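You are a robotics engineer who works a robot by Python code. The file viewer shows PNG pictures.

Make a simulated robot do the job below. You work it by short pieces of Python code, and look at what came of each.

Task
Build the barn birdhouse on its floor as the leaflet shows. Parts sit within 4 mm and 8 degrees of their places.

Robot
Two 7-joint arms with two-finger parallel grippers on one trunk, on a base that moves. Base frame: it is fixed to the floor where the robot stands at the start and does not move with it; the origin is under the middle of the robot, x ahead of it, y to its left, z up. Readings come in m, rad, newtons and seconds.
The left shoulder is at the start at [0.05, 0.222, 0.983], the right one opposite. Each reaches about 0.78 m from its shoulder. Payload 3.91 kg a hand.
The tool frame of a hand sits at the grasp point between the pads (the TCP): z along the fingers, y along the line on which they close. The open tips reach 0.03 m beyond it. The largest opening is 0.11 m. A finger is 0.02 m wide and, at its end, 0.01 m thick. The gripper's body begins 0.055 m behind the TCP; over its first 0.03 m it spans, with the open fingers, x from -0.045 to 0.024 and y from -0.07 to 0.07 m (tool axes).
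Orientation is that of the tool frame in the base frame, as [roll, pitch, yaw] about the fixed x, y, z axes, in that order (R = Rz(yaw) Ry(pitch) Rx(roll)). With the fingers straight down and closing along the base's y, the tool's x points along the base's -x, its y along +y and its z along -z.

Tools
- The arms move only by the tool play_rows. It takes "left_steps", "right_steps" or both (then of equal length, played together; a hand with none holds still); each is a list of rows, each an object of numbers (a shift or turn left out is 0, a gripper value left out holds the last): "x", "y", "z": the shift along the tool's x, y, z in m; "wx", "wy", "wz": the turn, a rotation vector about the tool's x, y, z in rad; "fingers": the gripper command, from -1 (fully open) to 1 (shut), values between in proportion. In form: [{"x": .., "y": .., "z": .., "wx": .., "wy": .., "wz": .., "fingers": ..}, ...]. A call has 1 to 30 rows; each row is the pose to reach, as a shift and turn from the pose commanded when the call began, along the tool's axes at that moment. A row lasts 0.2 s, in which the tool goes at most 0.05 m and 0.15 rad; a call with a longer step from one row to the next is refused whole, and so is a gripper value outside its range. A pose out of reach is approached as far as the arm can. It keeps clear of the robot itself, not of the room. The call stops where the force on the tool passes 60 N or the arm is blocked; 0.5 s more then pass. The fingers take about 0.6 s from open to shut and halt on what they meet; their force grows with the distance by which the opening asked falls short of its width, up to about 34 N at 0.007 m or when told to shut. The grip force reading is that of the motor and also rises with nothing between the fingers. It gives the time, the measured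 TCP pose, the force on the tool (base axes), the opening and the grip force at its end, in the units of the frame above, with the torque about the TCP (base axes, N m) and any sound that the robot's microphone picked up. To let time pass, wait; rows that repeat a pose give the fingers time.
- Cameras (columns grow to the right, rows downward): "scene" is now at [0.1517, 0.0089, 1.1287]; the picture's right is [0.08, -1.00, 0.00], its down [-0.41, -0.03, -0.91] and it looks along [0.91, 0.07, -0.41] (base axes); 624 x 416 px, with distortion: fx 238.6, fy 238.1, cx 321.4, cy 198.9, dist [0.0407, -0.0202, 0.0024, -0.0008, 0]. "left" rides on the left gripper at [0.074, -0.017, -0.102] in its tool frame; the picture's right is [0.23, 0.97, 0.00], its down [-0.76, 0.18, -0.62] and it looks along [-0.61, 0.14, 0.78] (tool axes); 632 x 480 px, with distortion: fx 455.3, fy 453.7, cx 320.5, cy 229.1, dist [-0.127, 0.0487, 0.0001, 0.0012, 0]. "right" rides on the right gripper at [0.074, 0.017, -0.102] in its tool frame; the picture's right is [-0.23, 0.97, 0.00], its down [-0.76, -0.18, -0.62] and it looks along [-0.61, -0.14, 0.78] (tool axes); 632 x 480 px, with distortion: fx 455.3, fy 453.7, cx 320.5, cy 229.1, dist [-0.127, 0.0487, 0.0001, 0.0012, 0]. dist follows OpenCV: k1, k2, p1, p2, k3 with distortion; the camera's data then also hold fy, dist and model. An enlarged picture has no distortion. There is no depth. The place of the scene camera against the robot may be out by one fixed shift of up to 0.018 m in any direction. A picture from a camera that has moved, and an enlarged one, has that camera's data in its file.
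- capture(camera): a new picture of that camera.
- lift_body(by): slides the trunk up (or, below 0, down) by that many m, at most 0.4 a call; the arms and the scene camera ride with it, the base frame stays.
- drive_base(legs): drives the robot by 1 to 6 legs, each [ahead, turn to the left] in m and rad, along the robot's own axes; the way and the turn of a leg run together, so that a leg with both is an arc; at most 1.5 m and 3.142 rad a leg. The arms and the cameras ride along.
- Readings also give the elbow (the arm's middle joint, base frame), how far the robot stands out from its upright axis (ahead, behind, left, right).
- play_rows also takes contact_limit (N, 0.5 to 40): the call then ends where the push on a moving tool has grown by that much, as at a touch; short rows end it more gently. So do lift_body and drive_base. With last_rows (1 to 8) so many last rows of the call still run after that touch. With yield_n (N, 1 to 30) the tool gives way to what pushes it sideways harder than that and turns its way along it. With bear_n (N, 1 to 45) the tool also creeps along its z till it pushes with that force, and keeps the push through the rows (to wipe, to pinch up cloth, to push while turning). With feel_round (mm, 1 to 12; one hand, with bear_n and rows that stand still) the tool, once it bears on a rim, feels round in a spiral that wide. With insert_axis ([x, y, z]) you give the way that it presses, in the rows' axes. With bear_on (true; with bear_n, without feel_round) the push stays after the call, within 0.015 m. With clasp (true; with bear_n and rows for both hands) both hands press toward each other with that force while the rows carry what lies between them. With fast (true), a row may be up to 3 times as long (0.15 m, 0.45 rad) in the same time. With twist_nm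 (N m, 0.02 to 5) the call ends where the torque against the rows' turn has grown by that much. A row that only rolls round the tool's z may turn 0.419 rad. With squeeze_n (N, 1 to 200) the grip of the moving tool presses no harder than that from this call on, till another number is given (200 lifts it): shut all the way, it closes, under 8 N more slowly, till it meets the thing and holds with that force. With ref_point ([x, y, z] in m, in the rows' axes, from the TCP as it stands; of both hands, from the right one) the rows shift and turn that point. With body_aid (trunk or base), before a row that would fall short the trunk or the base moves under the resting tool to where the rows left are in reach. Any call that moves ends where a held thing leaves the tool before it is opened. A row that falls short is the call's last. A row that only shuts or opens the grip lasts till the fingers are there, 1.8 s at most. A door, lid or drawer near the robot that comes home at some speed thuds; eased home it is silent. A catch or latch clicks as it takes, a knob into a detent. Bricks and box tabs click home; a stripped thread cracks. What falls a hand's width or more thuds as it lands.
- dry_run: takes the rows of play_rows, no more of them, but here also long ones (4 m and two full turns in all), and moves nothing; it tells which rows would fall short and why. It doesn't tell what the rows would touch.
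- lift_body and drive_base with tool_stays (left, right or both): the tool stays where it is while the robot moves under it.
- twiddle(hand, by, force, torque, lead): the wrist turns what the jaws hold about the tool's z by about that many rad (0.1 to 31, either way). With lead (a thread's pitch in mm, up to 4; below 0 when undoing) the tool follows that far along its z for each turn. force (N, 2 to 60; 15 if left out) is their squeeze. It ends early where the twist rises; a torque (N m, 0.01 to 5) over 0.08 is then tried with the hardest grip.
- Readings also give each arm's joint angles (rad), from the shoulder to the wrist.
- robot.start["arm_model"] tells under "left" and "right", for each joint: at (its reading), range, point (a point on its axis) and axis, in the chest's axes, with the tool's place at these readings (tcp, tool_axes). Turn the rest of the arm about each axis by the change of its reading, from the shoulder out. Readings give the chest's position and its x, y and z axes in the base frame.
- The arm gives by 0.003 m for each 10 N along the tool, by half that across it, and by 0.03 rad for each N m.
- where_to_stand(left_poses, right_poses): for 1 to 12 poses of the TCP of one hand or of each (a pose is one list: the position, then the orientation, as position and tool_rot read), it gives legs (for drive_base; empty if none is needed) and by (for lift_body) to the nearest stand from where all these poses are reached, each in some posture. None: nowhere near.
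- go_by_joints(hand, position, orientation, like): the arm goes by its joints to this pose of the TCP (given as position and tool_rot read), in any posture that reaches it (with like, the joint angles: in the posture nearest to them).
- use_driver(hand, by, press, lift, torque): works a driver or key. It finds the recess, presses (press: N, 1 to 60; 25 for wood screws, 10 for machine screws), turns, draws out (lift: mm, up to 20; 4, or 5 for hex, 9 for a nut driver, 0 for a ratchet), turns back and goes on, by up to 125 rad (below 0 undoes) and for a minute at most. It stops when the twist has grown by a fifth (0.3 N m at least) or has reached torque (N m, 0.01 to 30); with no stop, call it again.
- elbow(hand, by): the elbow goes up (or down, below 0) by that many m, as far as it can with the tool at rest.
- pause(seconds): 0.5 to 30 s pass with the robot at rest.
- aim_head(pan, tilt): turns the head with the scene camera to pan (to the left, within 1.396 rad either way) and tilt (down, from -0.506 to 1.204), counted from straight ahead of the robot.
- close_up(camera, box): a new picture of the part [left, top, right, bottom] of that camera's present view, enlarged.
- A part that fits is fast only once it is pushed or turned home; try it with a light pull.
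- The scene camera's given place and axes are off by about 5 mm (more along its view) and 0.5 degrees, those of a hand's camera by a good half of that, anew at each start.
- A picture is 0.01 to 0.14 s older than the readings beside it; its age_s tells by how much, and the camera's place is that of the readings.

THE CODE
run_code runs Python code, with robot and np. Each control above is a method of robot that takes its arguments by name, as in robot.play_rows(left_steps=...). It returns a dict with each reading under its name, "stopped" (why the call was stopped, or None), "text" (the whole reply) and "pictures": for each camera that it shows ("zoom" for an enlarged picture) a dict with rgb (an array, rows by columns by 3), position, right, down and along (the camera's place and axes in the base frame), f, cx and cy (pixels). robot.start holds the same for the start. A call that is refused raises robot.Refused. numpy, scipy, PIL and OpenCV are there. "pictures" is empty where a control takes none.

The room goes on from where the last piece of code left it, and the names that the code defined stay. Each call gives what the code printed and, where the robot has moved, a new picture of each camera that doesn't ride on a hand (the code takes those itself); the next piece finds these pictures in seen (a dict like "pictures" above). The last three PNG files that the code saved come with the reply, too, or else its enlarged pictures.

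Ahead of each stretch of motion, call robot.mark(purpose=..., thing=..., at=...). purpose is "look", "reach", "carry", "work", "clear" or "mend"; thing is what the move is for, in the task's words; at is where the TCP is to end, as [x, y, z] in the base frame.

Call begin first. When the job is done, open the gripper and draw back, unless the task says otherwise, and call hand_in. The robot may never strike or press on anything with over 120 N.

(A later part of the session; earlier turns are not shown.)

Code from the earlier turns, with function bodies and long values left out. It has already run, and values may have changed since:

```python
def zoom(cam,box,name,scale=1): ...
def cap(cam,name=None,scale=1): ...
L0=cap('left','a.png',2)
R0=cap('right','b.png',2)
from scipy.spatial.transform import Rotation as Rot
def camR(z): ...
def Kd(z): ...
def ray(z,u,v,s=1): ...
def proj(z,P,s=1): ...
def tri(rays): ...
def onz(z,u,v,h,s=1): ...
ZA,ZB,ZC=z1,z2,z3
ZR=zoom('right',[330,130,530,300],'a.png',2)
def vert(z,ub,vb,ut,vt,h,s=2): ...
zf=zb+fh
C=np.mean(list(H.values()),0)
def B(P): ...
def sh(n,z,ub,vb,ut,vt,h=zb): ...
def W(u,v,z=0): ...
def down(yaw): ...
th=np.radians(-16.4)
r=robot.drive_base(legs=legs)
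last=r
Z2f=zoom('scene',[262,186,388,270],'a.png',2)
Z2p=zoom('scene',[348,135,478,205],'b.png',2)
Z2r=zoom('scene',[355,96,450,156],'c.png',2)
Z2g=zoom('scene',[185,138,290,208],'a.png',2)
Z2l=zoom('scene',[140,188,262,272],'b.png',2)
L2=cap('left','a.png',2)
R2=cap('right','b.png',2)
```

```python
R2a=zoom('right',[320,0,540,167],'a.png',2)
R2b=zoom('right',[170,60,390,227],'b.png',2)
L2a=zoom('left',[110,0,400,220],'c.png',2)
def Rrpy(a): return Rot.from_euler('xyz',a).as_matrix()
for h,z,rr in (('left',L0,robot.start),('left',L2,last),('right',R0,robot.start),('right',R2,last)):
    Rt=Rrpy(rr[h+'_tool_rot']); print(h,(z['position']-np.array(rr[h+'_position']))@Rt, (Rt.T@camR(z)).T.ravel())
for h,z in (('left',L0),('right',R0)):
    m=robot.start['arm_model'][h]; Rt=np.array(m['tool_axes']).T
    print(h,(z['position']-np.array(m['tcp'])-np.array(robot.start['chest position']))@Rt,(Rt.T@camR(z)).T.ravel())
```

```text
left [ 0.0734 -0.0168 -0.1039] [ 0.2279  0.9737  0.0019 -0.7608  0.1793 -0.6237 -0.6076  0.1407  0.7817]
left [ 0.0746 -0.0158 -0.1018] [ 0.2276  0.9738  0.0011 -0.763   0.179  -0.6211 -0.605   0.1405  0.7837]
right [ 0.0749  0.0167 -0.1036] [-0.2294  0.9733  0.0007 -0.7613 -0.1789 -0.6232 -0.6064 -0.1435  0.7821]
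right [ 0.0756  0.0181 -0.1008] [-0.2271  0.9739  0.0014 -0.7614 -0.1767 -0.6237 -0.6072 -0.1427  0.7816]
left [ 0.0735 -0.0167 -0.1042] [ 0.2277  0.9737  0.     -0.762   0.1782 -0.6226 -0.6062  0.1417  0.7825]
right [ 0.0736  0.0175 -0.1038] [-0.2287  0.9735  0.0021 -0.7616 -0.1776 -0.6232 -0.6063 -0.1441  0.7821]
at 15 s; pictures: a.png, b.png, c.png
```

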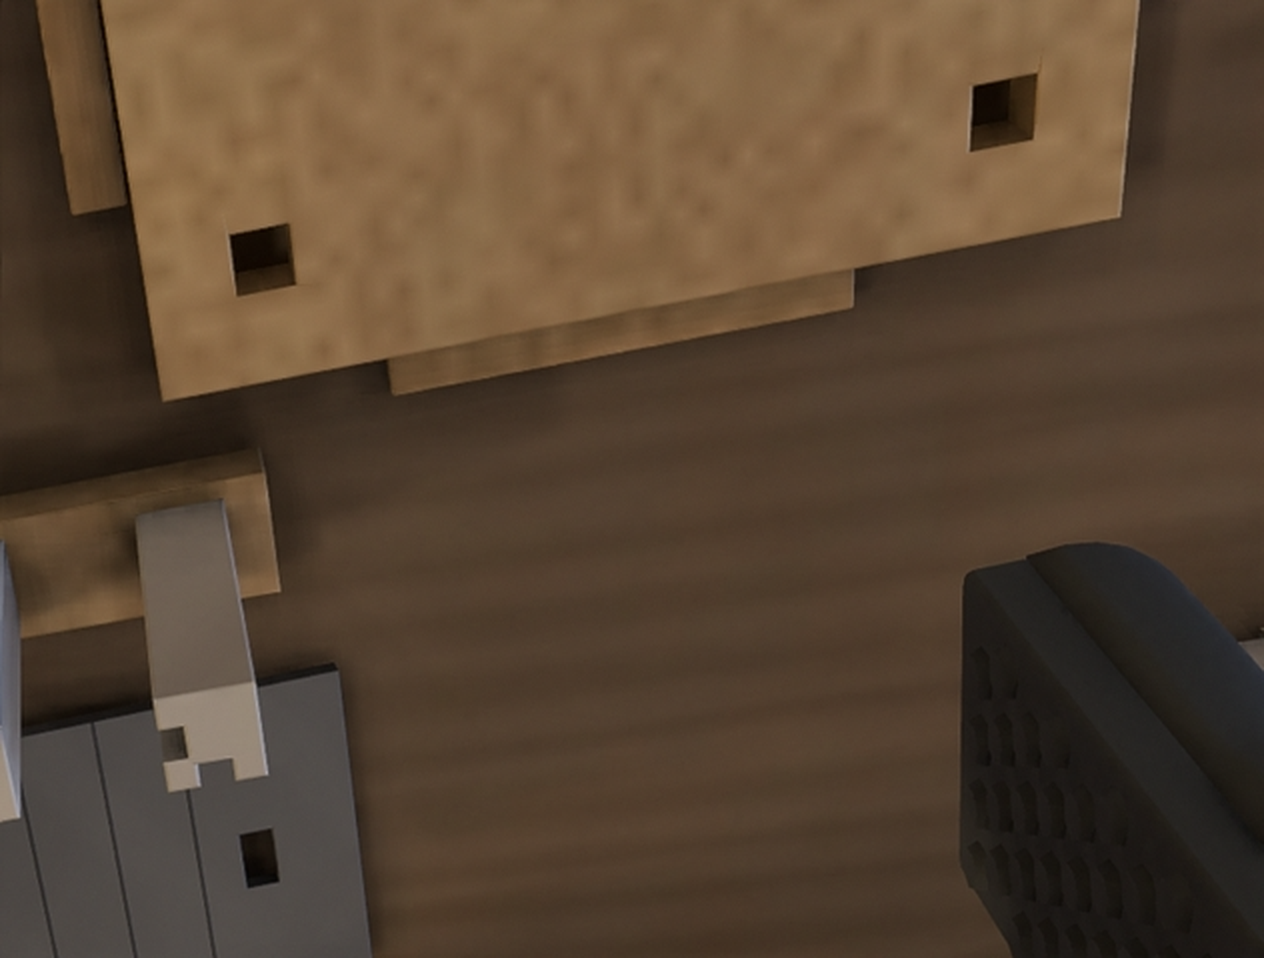

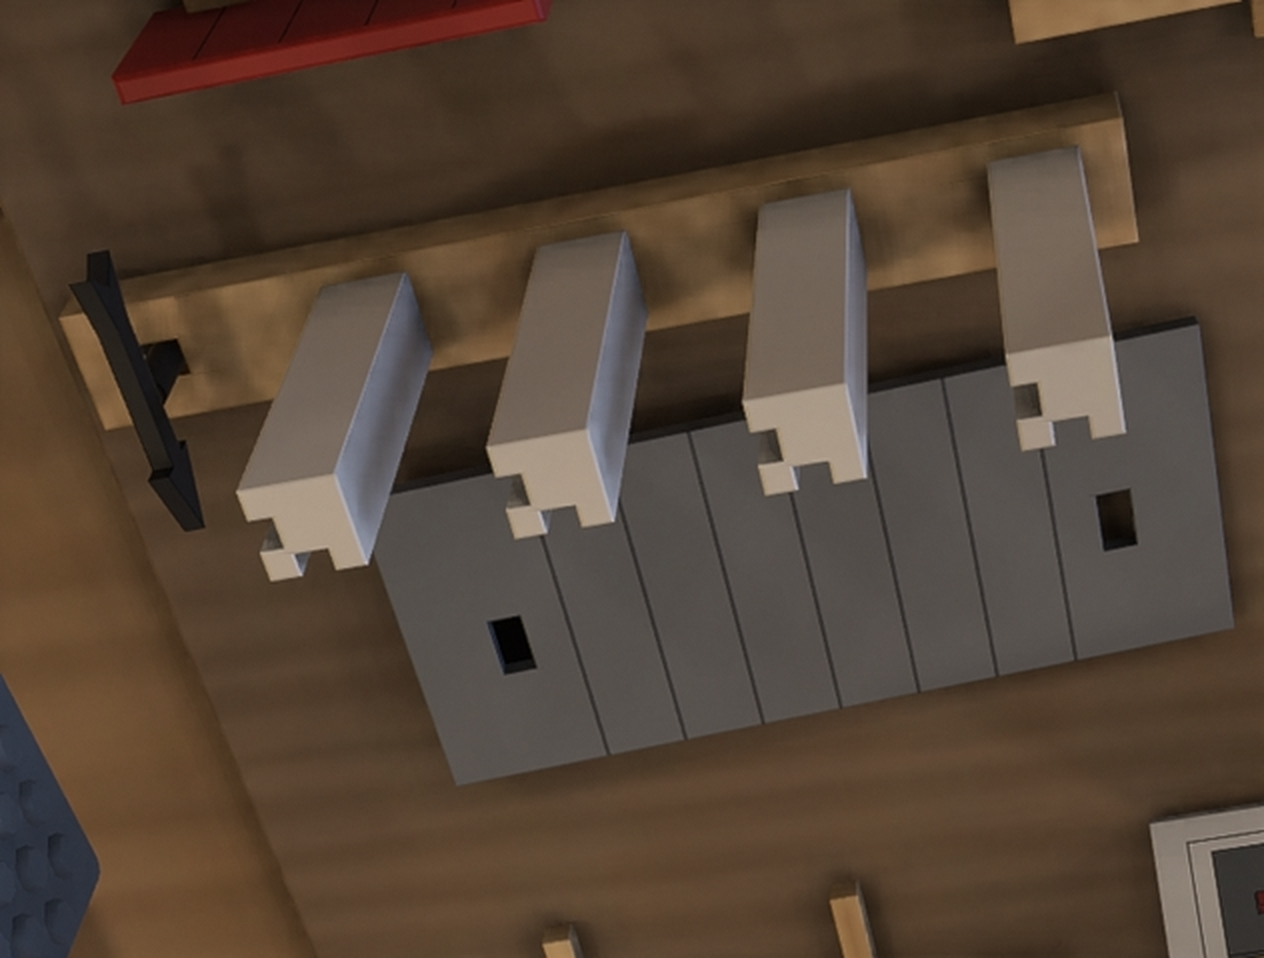

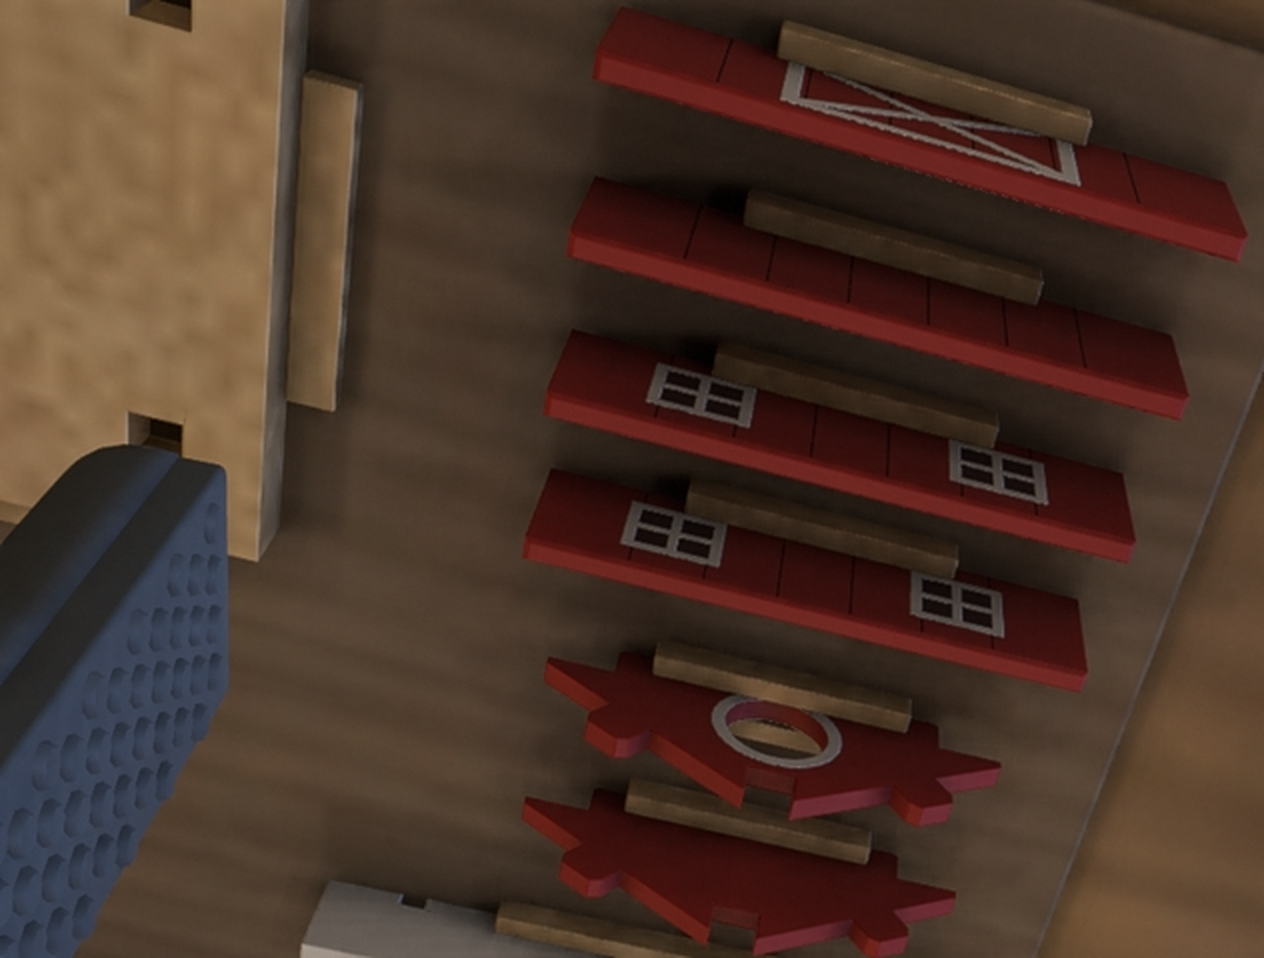

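```python
for h in ('left','right'):
  for i in range(2):
    r=robot.capture(camera=h); print(r['text']); z=r['pictures'][h]; print(z['position'],z['along'],z['age_s'])
print(L2['position'],R2['position'],R2a['position'])
print([m for m in dir(robot) if not m.startswith('_')])
```

```text
taken
[0.6597 0.4094 1.1964] [ 0.6227 -0.0156 -0.7823] 0.052
taken
[0.6597 0.4094 1.1964] [ 0.6227 -0.0156 -0.7823] 0.052
taken
[0.6305 0.102  1.2942] [ 0.5511 -0.2915 -0.7819] 0.023
taken
[0.6305 0.102  1.2942] [ 0.5511 -0.2915 -0.7819] 0.023
[0.6597 0.4094 1.1964] [0.6305 0.102  1.2942] [0.6305 0.102  1.2942]
['Refused', 'start']
at 15 s; pictures: none, as the robot has not moved
```

```python
src=r'''
import numpy as np, cv2
from scipy.spatial.transform import Rotation as Rot
from scipy.optimize import least_squares
def rv(v): return cv2.Rodrigues(np.asarray(v,float))[0]
def Rz(a): c,s=np.cos(a),np.sin(a); return np.array([[c,-s,0],[s,c,0],[0,0,1.]])
class BA:
    def __init__(s):
        s.P={}; s.prior={}; s.obs=[]; s.views={}
        s.par('cam_left',np.zeros(6),[.003]*3+[.006]*3); s.par('cam_right',np.zeros(6),[.003]*3+[.006]*3)
        s.par('cam_scene',np.zeros(6),[.010]*3+[.010]*3)
    def par(s,n,v,sig=None):
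        s.P[n]=np.array(v,float); s.prior[n]=(np.array(v,float),None if sig is None else np.array(sig,float)*np.ones(len(v)))
    def view(s,z,cam,sp=0.0004,sr=0.0006):
        k=cam+str(np.round(np.r_[z['position'],z['along']],4).tolist())
        if k not in s.views:
            s.views[k]=(cam,np.array(z['position'],float),camR(z)); s.par(k,np.zeros(6),[sp]*3+[sr]*3)
        return k
    def pose(s,k,P=None):
        P=P or s.P; cam,p,R=s.views[k]; c=P['cam_'+cam]; d=P[k]
        return p+R@c[:3]+d[:3], rv(d[3:])@R@rv(c[3:])
    def add(s,z,cam,fn,uv,sc=2,sig=1.5,tag=''):
        k=s.view(z,cam); o,d=ray(z,uv[0],uv[1],sc); q=camR(z).T@d
        if isinstance(fn,str):
            n=fn; tag=tag or n
            if n not in s.P: s.par(n,o+d*(0.8-o[2])/d[2])
            fn=lambda P,n=n:P[n]
        s.obs.append((k,fn,q[:2]/q[2],z['f']*sc/sig,tag))
    def res(s,P):
        po={k:s.pose(k,P) for k in s.views}; r=[]
        for k,fn,q,w,_ in s.obs:
            p,R=po[k]; X=(fn(P)-p)@R; r.append((X[:2]/X[2]-q)*w)
        for n,(v,sg) in s.prior.items():
            if sg is not None: r.append((P[n]-v)/sg)
            else: r.append((P[n]-v)/1.0)
        return np.concatenate(r)
    def solve(s,show=3.0):
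        ks=list(s.P); ix=np.cumsum([0]+[len(s.P[k]) for k in ks])
        un=lambda x:{k:x[ix[i]:ix[i+1]] for i,k in enumerate(ks)}
        o=least_squares(lambda x:s.res(un(x)),np.concatenate([s.P[k] for k in ks]),x_scale=0.001,max_nfev=30)
        s.P=un(o.x); s.sd=un(np.sqrt(np.diag(np.linalg.inv(o.jac.T@o.jac))))
        r=o.fun[:2*len(s.obs)].reshape(-1,2); print('rms',r.std().round(2),'n',len(r),'cost',round(o.cost,1))
        for ob,e in zip(s.obs,r):
            if np.linalg.norm(e)>show: print('  out',ob[0][:24],ob[4],e.round(1))
    def fix(s,z,cam):
        k=cam+str(np.round(np.r_[z['position'],z['along']],4).tolist())
        if k in s.views: p,R=s.pose(k)
        else:
            R0=camR(z); c=s.P['cam_'+cam]; p=z['position']+R0@c[:3]; R=R0@rv(c[3:])
        y=dict(z); y.update(position=p,right=R[:,0],down=R[:,1],along=R[:,2]); return y
'''
exec(src)
ba=BA()
ba.par('floor',[C[0],C[1],zf,th]); ba.par('fdim',[0.074,0.098,0.049,0.073,0.0063,0.019])
SG=dict(nl=(-1,1),nr=(-1,-1),fl=(1,1),fr=(1,-1))
def FP(P,u,v,z=0): f=P['floor']; return f[:3]+Rz(f[3])@np.array([u,v,z])
def fcor(c,bot=0): return lambda P:FP(P,SG[c][0]*P['fdim'][0],SG[c][1]*P['fdim'][1],-bot*P['fdim'][5])
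def hcor(h,c): return lambda P:FP(P,SG[h][0]*P['fdim'][2]+SG[c][0]*P['fdim'][4],SG[h][1]*P['fdim'][3]+SG[c][1]*P['fdim'][4])
def addf(z,cam,cor={},holes={},sig=1.5):
    for c,uv in cor.items(): ba.add(z,cam,fcor(c),uv,tag='floor '+c,sig=sig)
    for h,d in holes.items():
        for c,uv in d.items(): ba.add(z,cam,hcor(h,c),uv,tag='hole %s %s'%(h,c),sig=sig)
addf(Z2f,'scene',dict(fl=(185,83),fr=(1074,104),nl=(63,680),nr=(1154,715)),
 dict(fl=dict(fl=(255,146),fr=(314,148),nl=(249,190),nr=(309,192)),fr=dict(fl=(939,164),fr=(998,165),nl=(941,208),nr=(1001,209)),
      nl=dict(fl=(186,536),fr=(254,538),nl=(178,594),nr=(247,596)),nr=dict(fl=(971,561),fr=(1039,563),nl=(975,619),nr=(1044,621))))
ba.add(Z2f,'scene',fcor('nl',1),(78,730),sig=3); ba.add(Z2f,'scene',fcor('nr',1),(1140,766),sig=3)
addf(R2a,'right',dict(fr=(163,401),fl=(1120,216)),dict(fr=dict(nr=(229,234),nl=(290,223),fr=(237,296),fl=(297,285)),fl=dict(nr=(972,85),nl=(1038,72),fr=(970,152),fl=(1034,139))))
addf(L2a,'left',dict(fl=(258,561)),dict(nl=dict(fr=(130,16),fl=(191,32)),fl=dict(nr=(129,410),nl=(183,422))))
ba.par('pdim',[0.0105,0.095,-0.004])
for i in range(4): ba.par('post%d'%i,[0.108,-0.101-0.049*i,0,0,0],[.02,.02,.03,.01,.01])
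def pcor(i,c,top=1):
    def f(P):
        q=P['post%d'%i]; d=P['pdim']; X=rv([q[3],q[4],0])@Rz(q[2])@np.array([SG[c][0]*d[0],SG[c][1]*d[0],top*d[1]])
        return FP(P,q[0]+X[0],q[1]+X[1],d[2]+X[2])
    return f
def addp(z,cam,i,top={},bot={}):
    for c,uv in top.items(): ba.add(z,cam,pcor(i,c),uv,tag='post%d top %s'%(i,c))
    for c,uv in bot.items(): ba.add(z,cam,pcor(i,c,0),uv,tag='post%d bot %s'%(i,c),sig=2.5)
addp(Z2p,'scene',0,dict(fl=(215,221),fr=(311,223),nl=(225,281),nr=(323,283)),dict(nl=(166,603),nr=(251,605)))
addp(Z2p,'scene',1,dict(fl=(455,226),fr=(552,227),nl=(471,286),nr=(569,289)),dict(nl=(379,608),nr=(465,610)))
addp(Z2p,'scene',2,dict(fl=(696,230),fr=(793,232),nl=(718,291),nr=(818,293)),dict(nl=(595,613),nr=(682,615)))
addp(Z2p,'scene',3,dict(fl=(939,234),fr=(1036,236),nl=(969,296),nr=(1068,298)),dict(nl=(811,618),nr=(897,621)))
addp(R2b,'right',0,dict(nr=(1006,353),nl=(1110,335),fl=(1125,433),fr=(1022,451)),dict(nr=(988,164),nl=(1079,147)))
addp(R2b,'right',1,dict(nr=(743,401),nl=(846,384),fl=(866,477),fr=(765,495)),dict(nr=(759,204),nl=(850,189)))
addp(R2b,'right',2,dict(nr=(487,447),nl=(588,430),fl=(614,521),fr=(515,539)),dict(nr=(538,247),nl=(626,232)))
addp(R2b,'right',3,dict(nr=(237,492),nl=(335,475),fl=(368,564),fr=(271,581)),dict(nr=(320,287),nl=(405,273)))
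def addfree(z,cam,d,sig=1.5):
    for n,uv in d.items(): ba.add(z,cam,n,uv,sig=sig)
addfree(Z2p,'scene',{'A_fl':(41,286),'A_nl':(57,488),'A_hl':(142,368),'vane_tip':(1050,435),'vane_tail':(1163,604)})
addfree(R2b,'right',{'A_fl':(1233,628),'A_nl':(1198,324),'A_hl':(1117,519),'vane_tip':(195,528),'vane_tail':(81,284)})
addfree(Z2l,'scene',{'dr_tl':(342,544),'dr_tr':(691,555),'w1_l':(440,253),'w1_r':(905,265),'w2_l':(510,121),'w2_r':(951,131)})
addfree(L2a,'left',{'dr_tl':(1081,185),'dr_tr':(781,101),'w1_l':(1047,504),'w1_r':(647,402),'w2_l':(1004,637),'w2_r':(621,544)})
addfree(Z2g,'scene',{'gh_r':(765,637),'gh_l':(140,622),'gp_r':(817,478),'gp_l':(225,465)},sig=3)
addfree(L2a,'left',{'gh_r':(548,657),'gh_l':(1000,762),'gp_r':(526,798),'gp_l':(955,894)},sig=3)
ba.solve()
def show(names):
    for k in names: print(k,ba.P[k],'+-',ba.sd[k])
show(['cam_left','cam_right','cam_scene','floor','fdim','pdim','post0','post1','post2','post3'])
def B(X): f=ba.P['floor']; return (np.asarray(X)-f[:3])@Rz(f[3])
def W(u,v,z): return FP(ba.P,u,v,z)
for k in ['A_fl','A_nl','A_hl','vane_tip','vane_tail','dr_tl','dr_tr','w1_l','w1_r','w2_l','w2_r','gh_r','gh_l','gp_r','gp_l']: print(k,B(ba.P[k]))
```

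```text
rms 0.37 n 115 cost 20.1
cam_left [-0.0003  0.0002 -0.0011  0.0002 -0.0049  0.0023] +- [0.0028 0.0025 0.0023 0.0048 0.0047 0.004 ]
cam_right [ 0.0007  0.0005 -0.001  -0.0023  0.0001 -0.0053] +- [0.0028 0.0026 0.0022 0.0033 0.0031 0.0033]
cam_scene [ 0.0035  0.0112  0.0208  0.0038 -0.0034  0.0029] +- [0.0026 0.0036 0.0023 0.003  0.0031 0.0032]
floor [ 0.7576  0.1637  0.7689 -0.2918] +- [0.0032 0.0026 0.0073 0.004 ]
fdim [0.0745 0.0995 0.0497 0.0747 0.0063 0.0193] +- [0.0011 0.0014 0.0007 0.0011 0.0001 0.0009]
pdim [ 0.0099  0.0948 -0.0041] +- [0.0001 0.0014 0.0007]
post0 [ 0.11   -0.0997  0.0001 -0.0023 -0.0027] +- [0.0016 0.0015 0.0079 0.0035 0.0048]
post1 [ 0.1098 -0.1497 -0.0063 -0.0029  0.0004] +- [0.0016 0.0022 0.0079 0.0036 0.0048]
post2 [ 0.11   -0.1997 -0.0058 -0.0044 -0.0005] +- [0.0016 0.0029 0.0079 0.0037 0.0048]
post3 [ 0.1099 -0.2495 -0.0014 -0.0029  0.0008] +- [0.0016 0.0036 0.0079 0.0039 0.0048]
A_fl [ 0.2331 -0.0686 -0.0169]
A_nl [ 0.1505 -0.0685 -0.0156]
A_hl [ 0.1957 -0.0931 -0.0139]
vane_tip [ 0.1412 -0.2992  0.0176]
vane_tail [ 0.0784 -0.2993  0.0252]
dr_tl [-0.0673  0.2664  0.0197]
dr_tr [-0.0669  0.2027  0.0192]
w1_l [0.0043 0.2818 0.0129]
w1_r [0.0048 0.1866 0.0124]
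w2_l [0.0403 0.2821 0.0126]
w2_r [0.0401 0.1866 0.0133]
gh_r [ 0.0869  0.1723 -0.0078]
gh_l [ 0.0871  0.2955 -0.0082]
gp_r [ 0.1323  0.1724 -0.0085]
gp_l [ 0.1332  0.296  -0.0095]
at 15 s; pictures: none, as the robot has not moved
```

```python
R2c=zoom('right',[215,200,385,329],'a.png',2)
Z2A=zoom('scene',[346,148,446,190],'b.png',2)
Z2t=zoom('scene',[316,108,366,142],'c.png',2)
```

```text
at 15 s; pictures: a.png, b.png, c.png
```

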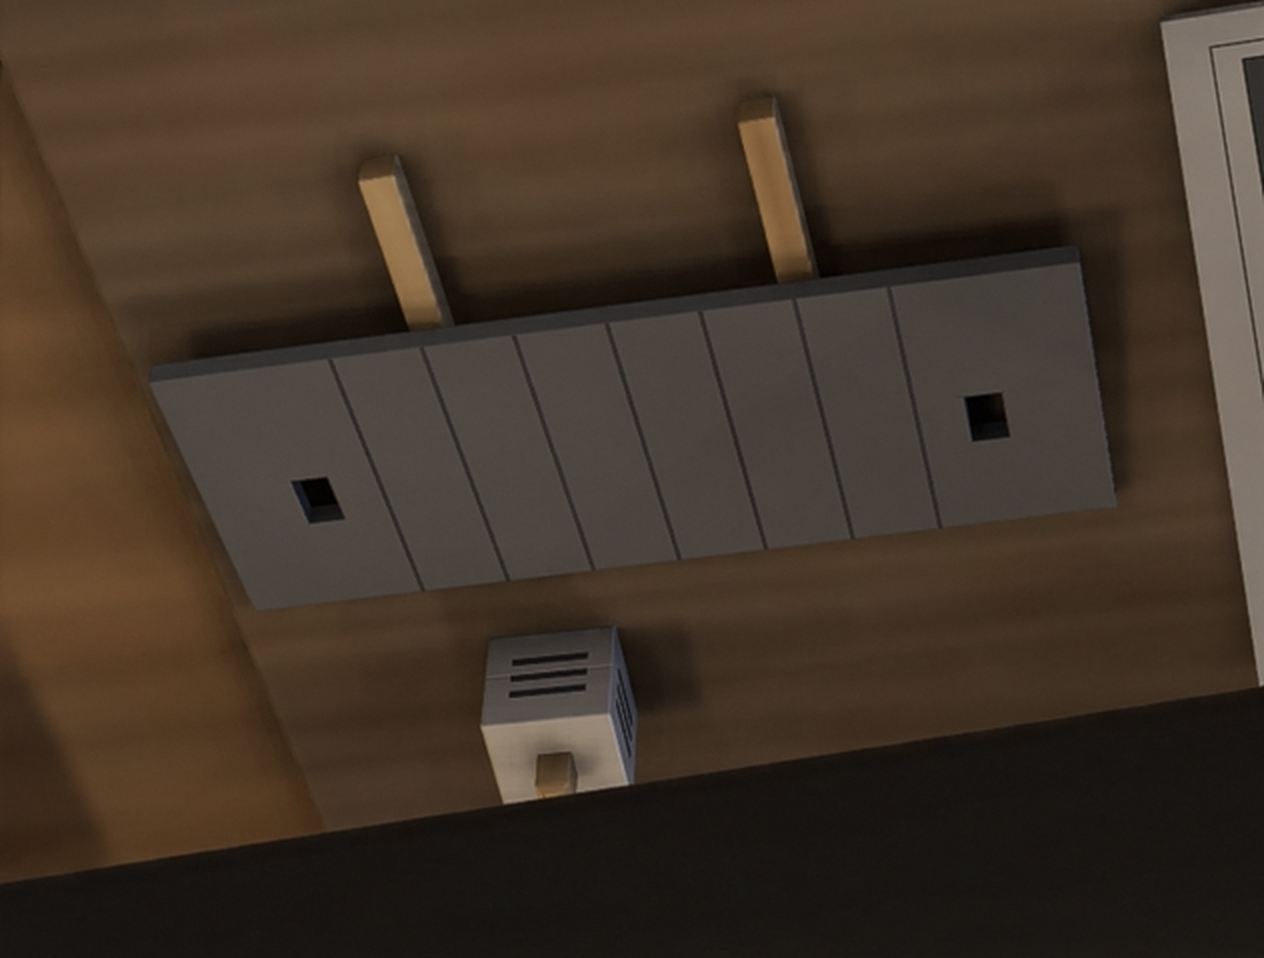

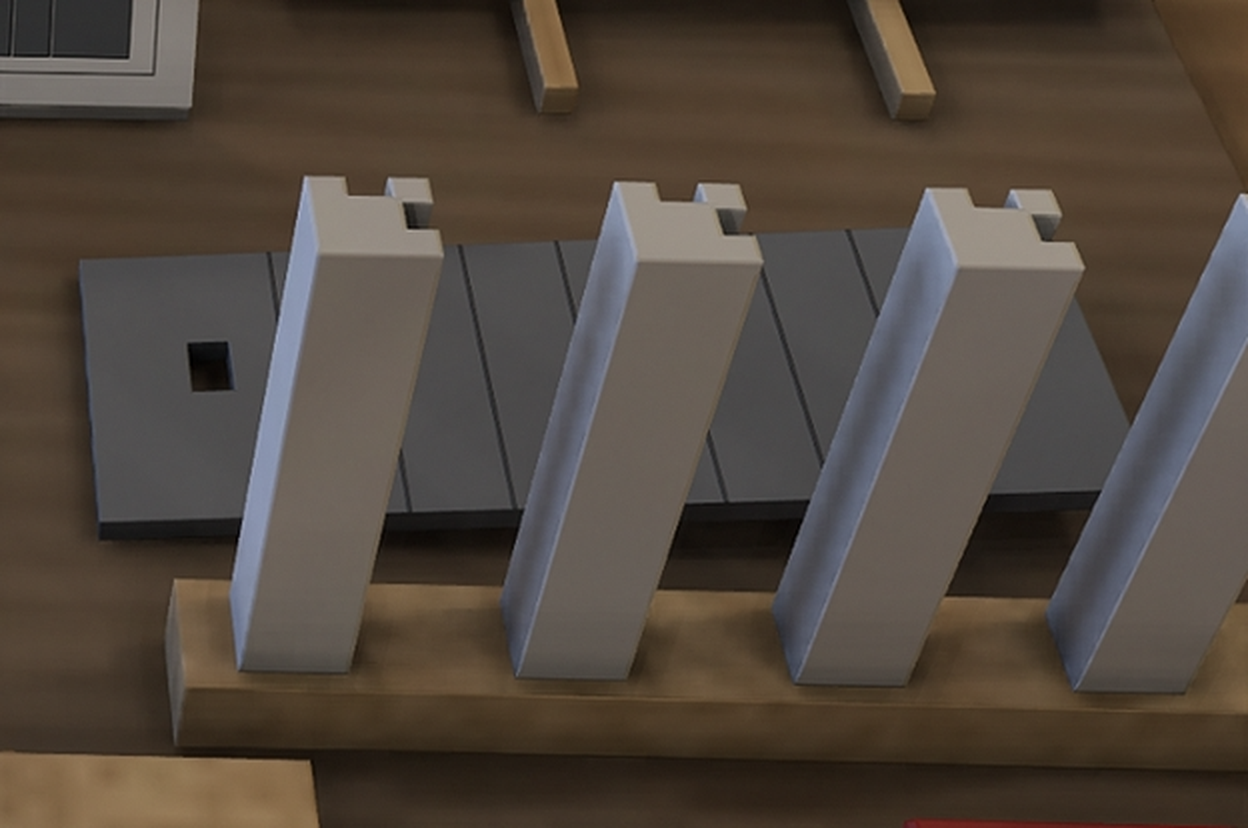

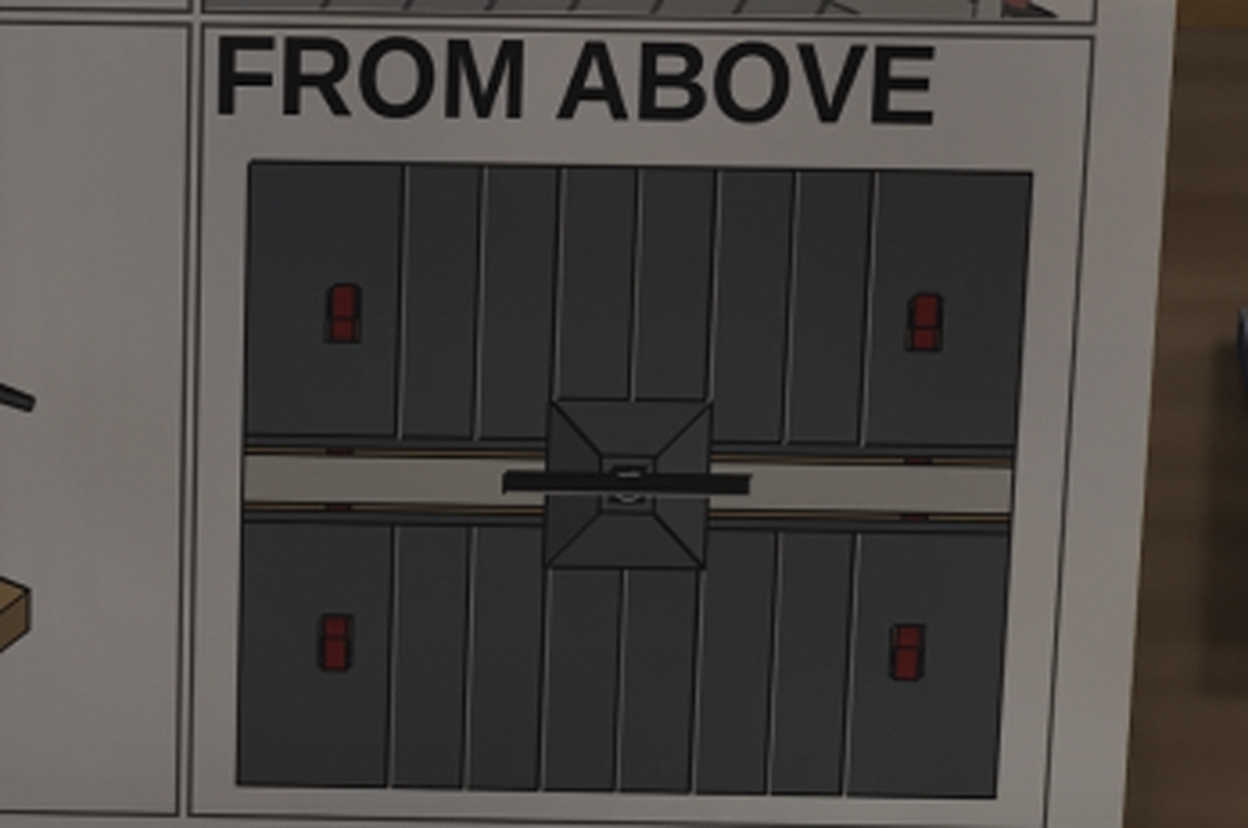

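```python
ba.view(ZB,'scene',0.01,0.005); ba.view(ZR,'right',0.002,0.002)
addf(ZC,'scene',dict(nl=(75,362),nr=(584,476),fr=(747,269),fl=(305,192)),sig=2)
for i,(a,b,c,d) in enumerate([((100,523),(100,163),(177,532),(181,168)),((291,555),(302,189),(371,566),(383,195)),((490,590),(513,217),(573,602),(597,223)),((700,626),(735,246),(784,639),(824,252))]):
    for uv,cc,t in ((a,'nl',0),(b,'nl',1),(c,'nr',0),(d,'nr',1)): ba.add(ZB,'scene',pcor(i,cc,t),uv,sig=3,tag='p%d'%i)
ba.par('rdim',[0.0415,0.099,0.006,0.004,0.075,0.007,0.004])  # half w, half l, thick, hole u, hole v, hole half u, hole half v
ba.par('roofA',[0.19,-0.168,-0.008,0,0,0]); ba.par('roofB',[0.35,-0.23,0.0,0,0.2,0])
def body(n,loc):
    def f(P):
        q=P[n]; X=q[:3]+rv(q[3:6])@np.array(loc(P) if callable(loc) else loc); return FP(P,*X)
    return f
def rc(n,c,bot=0): return body(n,lambda P:[SG[c][0]*P['rdim'][0],SG[c][1]*P['rdim'][1],-bot*P['rdim'][2]])
def rh(n,side,c): return body(n,lambda P:[P['rdim'][3]+SG[c][0]*P['rdim'][5],side*P['rdim'][4]+SG[c][1]*P['rdim'][6],0])
def addr(z,cam,n,top={},bot={},hl={},hr={},sig=1.5):
    for c,uv in top.items(): ba.add(z,cam,rc(n,c),uv,tag=n+c,sig=sig)
    for c,uv in bot.items(): ba.add(z,cam,rc(n,c,1),uv,tag=n+c+'b',sig=sig*1.5)
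    for c,uv in hl.items(): ba.add(z,cam,rh(n,1,c),uv,tag=n+'hl'+c,sig=sig)
    for c,uv in hr.items(): ba.add(z,cam,rh(n,-1,c),uv,tag=n+'hr'+c,sig=sig)
addr(Z2A,'scene','roofA',dict(fl=(79,260),nl=(99,522)),dict(nl=(100,540)),dict(fl=(187,343),fr=(229,342),nl=(190,391),nr=(234,390)))
addr(R2b,'right','roofA',dict(fl=(1233,628),nl=(1198,324),fr=(456,785)),{},dict(nr=(1096,495),nl=(1130,488),fr=(1104,551),fl=(1138,545)),dict(nr=(487,621),nl=(520,616),fr=(504,674),fl=(537,668)))
addr(ZB,'scene','roofA',dict(nl=(92,463),nr=(852,538),fr=(893,406)),dict(nr=(850,557)),sig=2.5)
addr(Z2r,'scene','roofB',dict(fl=(151,341),fr=(993,363),nl=(180,490),nr=(1094,516)),dict(nl=(180,510),nr=(1089,535)),dict(fl=(249,392),fr=(287,393),nl=(255,420),nr=(293,421)),dict(fl=(900,410),fr=(936,411),nl=(914,438),nr=(952,439)))
addr(R2c,'right','roofB',dict(nr=(150,381),nl=(1080,262),fl=(1116,505),fr=(256,610)),dict(nl=(1076,246),nr=(155,365)),dict(nr=(964,396),nl=(1003,392),fr=(971,441),fl=(1010,437)),dict(nr=(291,481),nl=(329,477),fr=(308,523),fl=(346,519)))
addr(ZB,'scene','roofB',dict(nl=(454,216),nr=(1118,308),fr=(1133,245),fl=(515,164)),sig=2.5)
ba.par('cup',[0.44,-0.26,-0.02,0,0,0],[.1,.1,.1,.001,.001,.3]); ba.par('cdim',[0.015,0.028])
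def cc(c,t): return body('cup',lambda P:[SG[c][0]*P['cdim'][0],SG[c][1]*P['cdim'][0],t*P['cdim'][1]])
for z,cam,d in ((Z2r,'scene',{('fl',1):(642,155),('fr',1):(767,158),('nl',1):(660,215),('nr',1):(788,219),('nl',0):(633,321),('nr',0):(755,325)}),
                (R2c,'right',{('nr',1):(481,726),('nl',1):(610,712),('nr',0):(489,640),('nl',0):(614,626)}),
                (ZB,'scene',{('nl',0):(886,202),('nr',0):(979,211),('nl',1):(892,122),('nr',1):(989,129)})):
    for k,uv in d.items(): ba.add(z,cam,cc(*k),uv,sig=2,tag='cup')
addfree(Z2r,'scene',{'rail_l':(472,638),'rail_r':(849,644),'rail_lb':(466,666)},2); addfree(R2c,'right',{'rail_l':(757,121),'rail_r':(378,177),'rail_lb':(758,97)},2)
ba.prior['fdim']=(np.array([0.075,0.1,0.05,0.075,0.0063,0.02]),np.array([.0003,.0003,.0002,.0002,.001,.001]))
ba.solve()
show(['cam_left','cam_right','cam_scene','floor','fdim','pdim','post0','post3','rdim','roofA','roofB','cup','cdim'])
for n in ('roofA','roofB'):
    for c in SG: print(n,c,B(rc(n,c,1)(ba.P)))
for k in ('rail_l','rail_r','rail_lb'): print(k,B(ba.P[k]))
```

```text
rms 0.45 n 209 cost 48.2
cam_left [ 0.0007  0.0003 -0.0013 -0.0005 -0.0043  0.003 ] +- [0.0024 0.0025 0.0022 0.0047 0.0043 0.0037]
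cam_right [-0.      0.0009 -0.0007 -0.0016  0.0009 -0.0036] +- [0.0024 0.0024 0.0022 0.0026 0.0028 0.0031]
cam_scene [ 0.0035  0.0121  0.0204  0.0043 -0.0041  0.0037] +- [0.0025 0.0025 0.0022 0.0023 0.0028 0.003 ]
floor [ 0.7583  0.1639  0.7669 -0.2925] +- [0.0024 0.0024 0.0024 0.0038]
fdim [0.0749 0.1    0.05   0.0751 0.0064 0.0196] +- [0.0002 0.0002 0.0001 0.0001 0.     0.0006]
pdim [ 0.0099  0.0958 -0.0044] +- [0.     0.0004 0.0005]
post0 [ 0.1106 -0.1003  0.002  -0.0019 -0.0052] +- [0.0005 0.0003 0.0078 0.0032 0.0043]
post3 [ 0.1103 -0.2505 -0.0014 -0.0031 -0.0012] +- [0.0005 0.0006 0.0078 0.0032 0.0043]
rdim [0.0407 0.1    0.0047 0.0047 0.0752 0.0076 0.0043] +- [0.0003 0.0002 0.0003 0.0002 0.0002 0.0001 0.0001]
roofA [ 0.1921 -0.1686 -0.0086 -0.0713 -0.0049 -0.    ] +- [0.0006 0.0004 0.0007 0.0032 0.0082 0.0023]
roofB [ 0.3775 -0.2216 -0.0114 -0.0001  0.1278 -0.0242] +- [0.0011 0.0006 0.0011 0.0021 0.0051 0.0023]
cup [ 0.4553 -0.2587 -0.0213 -0.0002  0.     -0.0343] +- [0.0016 0.0007 0.0014 0.001  0.001  0.0101]
cdim [0.015  0.0277] +- [0.0001 0.0003]
roofA nl [ 0.1514 -0.0691 -0.0206]
roofA nr [ 0.1514 -0.2687 -0.0064]
roofA fl [ 0.2329 -0.0691 -0.0202]
roofA fr [ 0.2328 -0.2687 -0.006 ]
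roofB nl [ 0.3389 -0.1206 -0.011 ]
roofB nr [ 0.3341 -0.3206 -0.0107]
roofB fl [ 0.4197 -0.1226 -0.0214]
roofB fr [ 0.4149 -0.3226 -0.0211]
rail_l [ 0.2966 -0.1804 -0.0141]
rail_r [ 0.295  -0.26   -0.0128]
rail_lb [ 0.295  -0.1801 -0.0202]
at 15 s; pictures: none, as the robot has not moved
```

```python
src2=r'''
D=np.diag([-1.,1,-1])
MOUNT={'left':np.array([0.0738,-0.017,-0.1025]),'right':np.array([0.0738,0.017,-0.1025])}
def _rc(sg):
    a=np.array([-0.6063,sg*0.1426,0.7823]); a/=np.linalg.norm(a); r=np.cross(a,[0,0,1.]); r/=np.linalg.norm(r)
    if r[1]<0: r=-r
    return np.array([r,np.cross(a,r),a]).T
RC={'left':_rc(1),'right':_rc(-1)}
def tcp_of(z,h):
    R=camR(z)@RC[h].T; return z['position']-R@MOUNT[h],R
def pose_of(w):
    f=ba.P['floor']; return W(*w[:3]), Rz(f[3])@rv([np.radians(w[4]),np.radians(w[5]),0])@Rz(np.radians(w[3]))@D
def wp_of(p,R,near=0):
    f=ba.P['floor']; M=Rz(f[3]).T@R@D; n=M[:,2]; ax=np.cross([0,0,1.],n); s=np.linalg.norm(ax)
    t=ax/s*np.arctan2(s,n[2]) if s>1e-9 else np.zeros(3); Y=rv(t).T@M; ps=np.degrees(np.arctan2(Y[1,0],Y[0,0]))
    ps=near+(ps-near+180)%360-180
    return np.r_[B(p),ps,np.degrees(t[:2])]
cmd={}; psi={'left':0.,'right':0.}; gap={'left':0.11,'right':0.11}; LOG=[]
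def sync(h):
    cmd[h]=tcp_of(cap(h),h)
def cur(h): return wp_of(*cmd[h],psi[h])
def meas(h): return wp_of(*tcp_of(cap(h),h),psi[h])
def WP(u,v,z,ps=None,tx=0,ty=0,g=None,r=0.03,vm=0.2): return dict(w=[u,v,z,ps,tx,ty],g=g,r=r,vm=vm)
def plan(h,wps,acc=0.45,wm=40.):
    pts=[np.r_[cur(h),gap[h]]]; rs=[0]; vs=[]
    for a in wps:
        w=list(a['w']); 
        if w[3] is None: w[3]=pts[-1][3]
        pts.append(np.r_[w,pts[-1][6] if a['g'] is None else a['g']]); rs.append(a['r']); vs.append(a['vm'])
    den=[pts[0]]; dv=[]
    def line(a,b,v):
        for t in np.linspace(0,1,40)[1:]: den.append(a+(b-a)*t); dv.append(v)
    for i in range(1,len(pts)):
        if i==len(pts)-1: line(den[-1],pts[i],vs[i-1]); break
        l0=np.linalg.norm((pts[i]-pts[i-1])[:3])+1e-9; l1=np.linalg.norm((pts[i+1]-pts[i])[:3])+1e-9
        a=pts[i]+(pts[i-1]-pts[i])*min(rs[i]/l0,0.5 if i>1 else 0.95); b=pts[i]+(pts[i+1]-pts[i])*min(rs[i]/l1,0.5 if i<len(pts)-2 else 0.95)
        line(den[-1],a,vs[i-1])
        for t in np.linspace(0,1,30)[1:]: den.append((1-t)**2*a+2*t*(1-t)*pts[i]+t*t*b); dv.append(vs[i-1]*(1-t)+vs[i]*t)
    den=np.array(den); d=np.diff(den,axis=0)
    dp=np.linalg.norm(d[:,:3],axis=1); dr=np.abs(d[:,3])+0*d[:,4]; dr=np.sqrt(dr**2+d[:,4]**2+d[:,5]**2)
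    ds=np.maximum(np.maximum(dp,dr/wm*0.2),1e-9)
    vmax=np.minimum(ds/np.maximum(dp,1e-12)*np.array(dv),ds/np.maximum(dr,1e-12)*wm)
    v=np.r_[0,np.minimum(vmax[:-1],vmax[1:]),0]
    for i in range(len(ds)): v[i+1]=min(v[i+1],np.sqrt(v[i]**2+2*acc*ds[i]))
    for i in range(len(ds))[::-1]: v[i]=min(v[i],np.sqrt(v[i+1]**2+2*acc*ds[i]))
    T=np.r_[0,np.cumsum(2*ds/(v[:-1]+v[1:]+1e-12))]; n=max(1,int(np.ceil(T[-1]/0.2-1e-6)))
    tt=np.linspace(0,T[-1],n+1)[1:]
    return np.array([np.interp(tt,T,den[:,j]) for j in range(7)]).T
def rows_of(h,path):
    p0,R0=cmd[h]; out=[]
    for w in path:
        p,R=pose_of(w); s=R0.T@(p-p0); t=Rot.from_matrix(R0.T@R).as_rotvec()
        out.append(dict(x=float(s[0]),y=float(s[1]),z=float(s[2]),wx=float(t[0]),wy=float(t[1]),wz=float(t[2]),fingers=float(np.clip(1-w[6]/0.055,-1,1))))
    return out
def pad(paths):
    n=max(len(p) for p in paths.values())
    return {h:np.vstack([p]+[p[-1:]]*(n-len(p))) for h,p in paths.items()}
def dry(**paths):
    paths=pad(paths); k={}
    for h,p in paths.items():
        if len(p)>30: p=p[np.linspace(0,len(p)-1,30).round().astype(int)]
        k[h+'_steps']=rows_of(h,p)
    print('rows',[len(p) for p in paths.values()],robot.dry_run(**k)['text'])
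def play(left=None,right=None,quiet=False,**kw):
    global last
    paths=pad({h:p for h,p in (('left',left),('right',right)) if p is not None})
    n=len(list(paths.values())[0])
    for i in range(0,n,30):
        part={h:p[i:i+30] for h,p in paths.items()}
        r=robot.play_rows(**{h+'_steps':rows_of(h,p) for h,p in part.items()},**kw); last=r
        for h,p in part.items():
            cmd[h]=pose_of(p[-1]); psi[h]=p[-1][3]; gap[h]=p[-1][6]
        extra=[l for l in r['text'].split('\n') if not l.startswith(('t:','left_','right_','trunk','robot x','stands','chest','head','stops so'))]
        if extra: print(extra)
        if r['stopped']:
            for h in part: psi[h]=meas(h)[3]; sync(h)
            break
    for h in paths:
        m=meas(h); rd=wp_of(np.array(r[h+'_position']),Rrpy(r[h+'_tool_rot']),psi[h]); c=cur(h); LOG.append((h,c,m,rd,r[h+'_joint angles']))
        if not quiet: print(h,'t',r['t'],'at',fmt(m),'| -cmd',fmt(m-c),'| read-cam',fmt(rd-m),'\n   F',np.array(r[h+'_force'])@Rz(ba.P['floor'][3]),'T',r[h+'_ft_torque'],'gap',r[h+'_finger_gap'],r[h+'_finger_force'],'q',r[h+'_joint angles'],'chest',r['chest position'][2])
    return r
def fmt(w): return '('+' '.join('%.1f'%(x*1000) for x in w[:3])+' ; '+' '.join('%.2f'%x for x in w[3:6])+')'
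def grip(h,g,n=1,**kw):
    return play(**{h:np.array([np.r_[cur(h),g]]*n)},**kw)
def mark(purpose,thing,w): robot.mark(purpose=purpose,thing=thing,at=[round(float(x),4) for x in W(*w[:3])])
'''
exec(src2)
print(RC['left'].T,RC['right'].T)
sync('left');sync('right'); print(fmt(cur('left')),fmt(cur('right')))
pr=plan('right',[WP(0.1104,-0.1003,0.150,0,g=0.045)])
pl=plan('left',[WP(-0.03,0.28,0.30,-90)])
dry(left=pl,right=pr)
dry(right=plan('right',[WP(0.1104,-0.1003,0.086,0),WP(0.05,0.075,0.12,-90),WP(-0.05,0.075,0.09,-90),WP(0.11,-0.2,0.086,0),WP(0.05,-0.075,0.09,-180),WP(0.11,-0.25,0.086,-180),WP(-0.05,-0.075,0.09,-90)]))
```

```text
[[ 0.2289  0.9734 -0.    ]
 [-0.7615  0.1791 -0.6229]
 [-0.6063  0.1426  0.7823]] [[-0.2289  0.9734  0.    ]
 [-0.7615 -0.1791 -0.6229]
 [-0.6063 -0.1426  0.7823]]
(-92.1 226.3 327.0 ; 2.09 0.00 -0.01) (-30.1 -110.4 424.9 ; 2.11 0.00 -0.04)
rows [14, 14] every row is in reach
rows [71] right hand would fall short: row 24, 25 (row 24: joint 7 at its end (1 is at the shoulder); short by 0.032 m and 2.269 rad; another posture of the arm reaches the last pose; with body_aid the robot looks for a place from which the rows are in reach)
at 15 s; pictures: scene
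```

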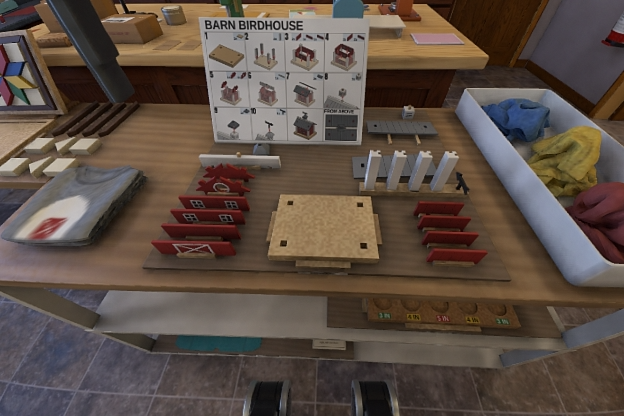

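```python
def rows_of(h,path):
    p0,R0=cmd[h]; out=[]; tp=np.zeros(3)
    for w in path:
        p,R=pose_of(w); s=R0.T@(p-p0); t=Rot.from_matrix(R0.T@R).as_rotvec(); a=np.linalg.norm(t)
        if a>1e-6:
            t2=t*(1-2*np.pi/a)
            if np.linalg.norm(t2-tp)<np.linalg.norm(t-tp): t=t2
        tp=t
        out.append(dict(x=float(s[0]),y=float(s[1]),z=float(s[2]),wx=float(t[0]),wy=float(t[1]),wz=float(t[2]),fingers=float(np.clip(1-w[6]/0.055,-1,1))))
    return out
dry(right=plan('right',[WP(0.1104,-0.1003,0.086,0),WP(0.05,0.075,0.12,-90),WP(-0.05,0.075,0.09,-90),WP(0.11,-0.2,0.086,0),WP(0.05,-0.075,0.09,-180),WP(0.11,-0.25,0.086,-180),WP(-0.05,-0.075,0.09,-90)]))
pr=plan('right',[WP(0.1104,-0.1003,0.21,0,g=0.05,r=0.08),WP(0.1104,-0.1003,0.140,0,g=0.034)])
mark('reach','first corner post',pr[-1])
r=play(left=pl,right=pr)
R3=cap('right','a.png',2); L3=cap('left','b.png',2)
```

```text
rows [71] every row is in reach
["left joints allow a turn about the tool's z of: [2.094, -4.189]", "right joints allow a turn about the tool's z of: [5.411, -0.698]"]
left t 17.7 at (-28.4 279.6 299.8 ; -89.96 -0.18 0.19) | -cmd (1.6 -0.4 -0.2 ; 0.04 -0.18 0.19) | read-cam (-0.7 0.1 0.6 ; 0.23 0.01 0.02) 
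   F [ 0.2307 -0.766  -0.6   ] T [-0.05, 0.01, 0.0] gap 0.1099 0.0 q [-0.642, 2.218, 0.951, 1.792, 2.11, -1.634, -0.888] chest 1.0806
right t 17.7 at (111.7 -100.7 140.2 ; 0.17 -0.06 0.06) | -cmd (1.3 -0.4 0.2 ; 0.17 -0.06 0.06) | read-cam (0.1 0.7 1.2 ; -0.06 -0.09 0.06) 
   F [0.3057 0.7187 0.4   ] T [0.0, 0.02, 0.03] gap 0.0343 0.0 q [1.794, 0.38, -1.881, 1.297, -1.307, 1.415, -2.244] chest 1.0806
at 18 s; pictures: scene, a.png, b.png
```

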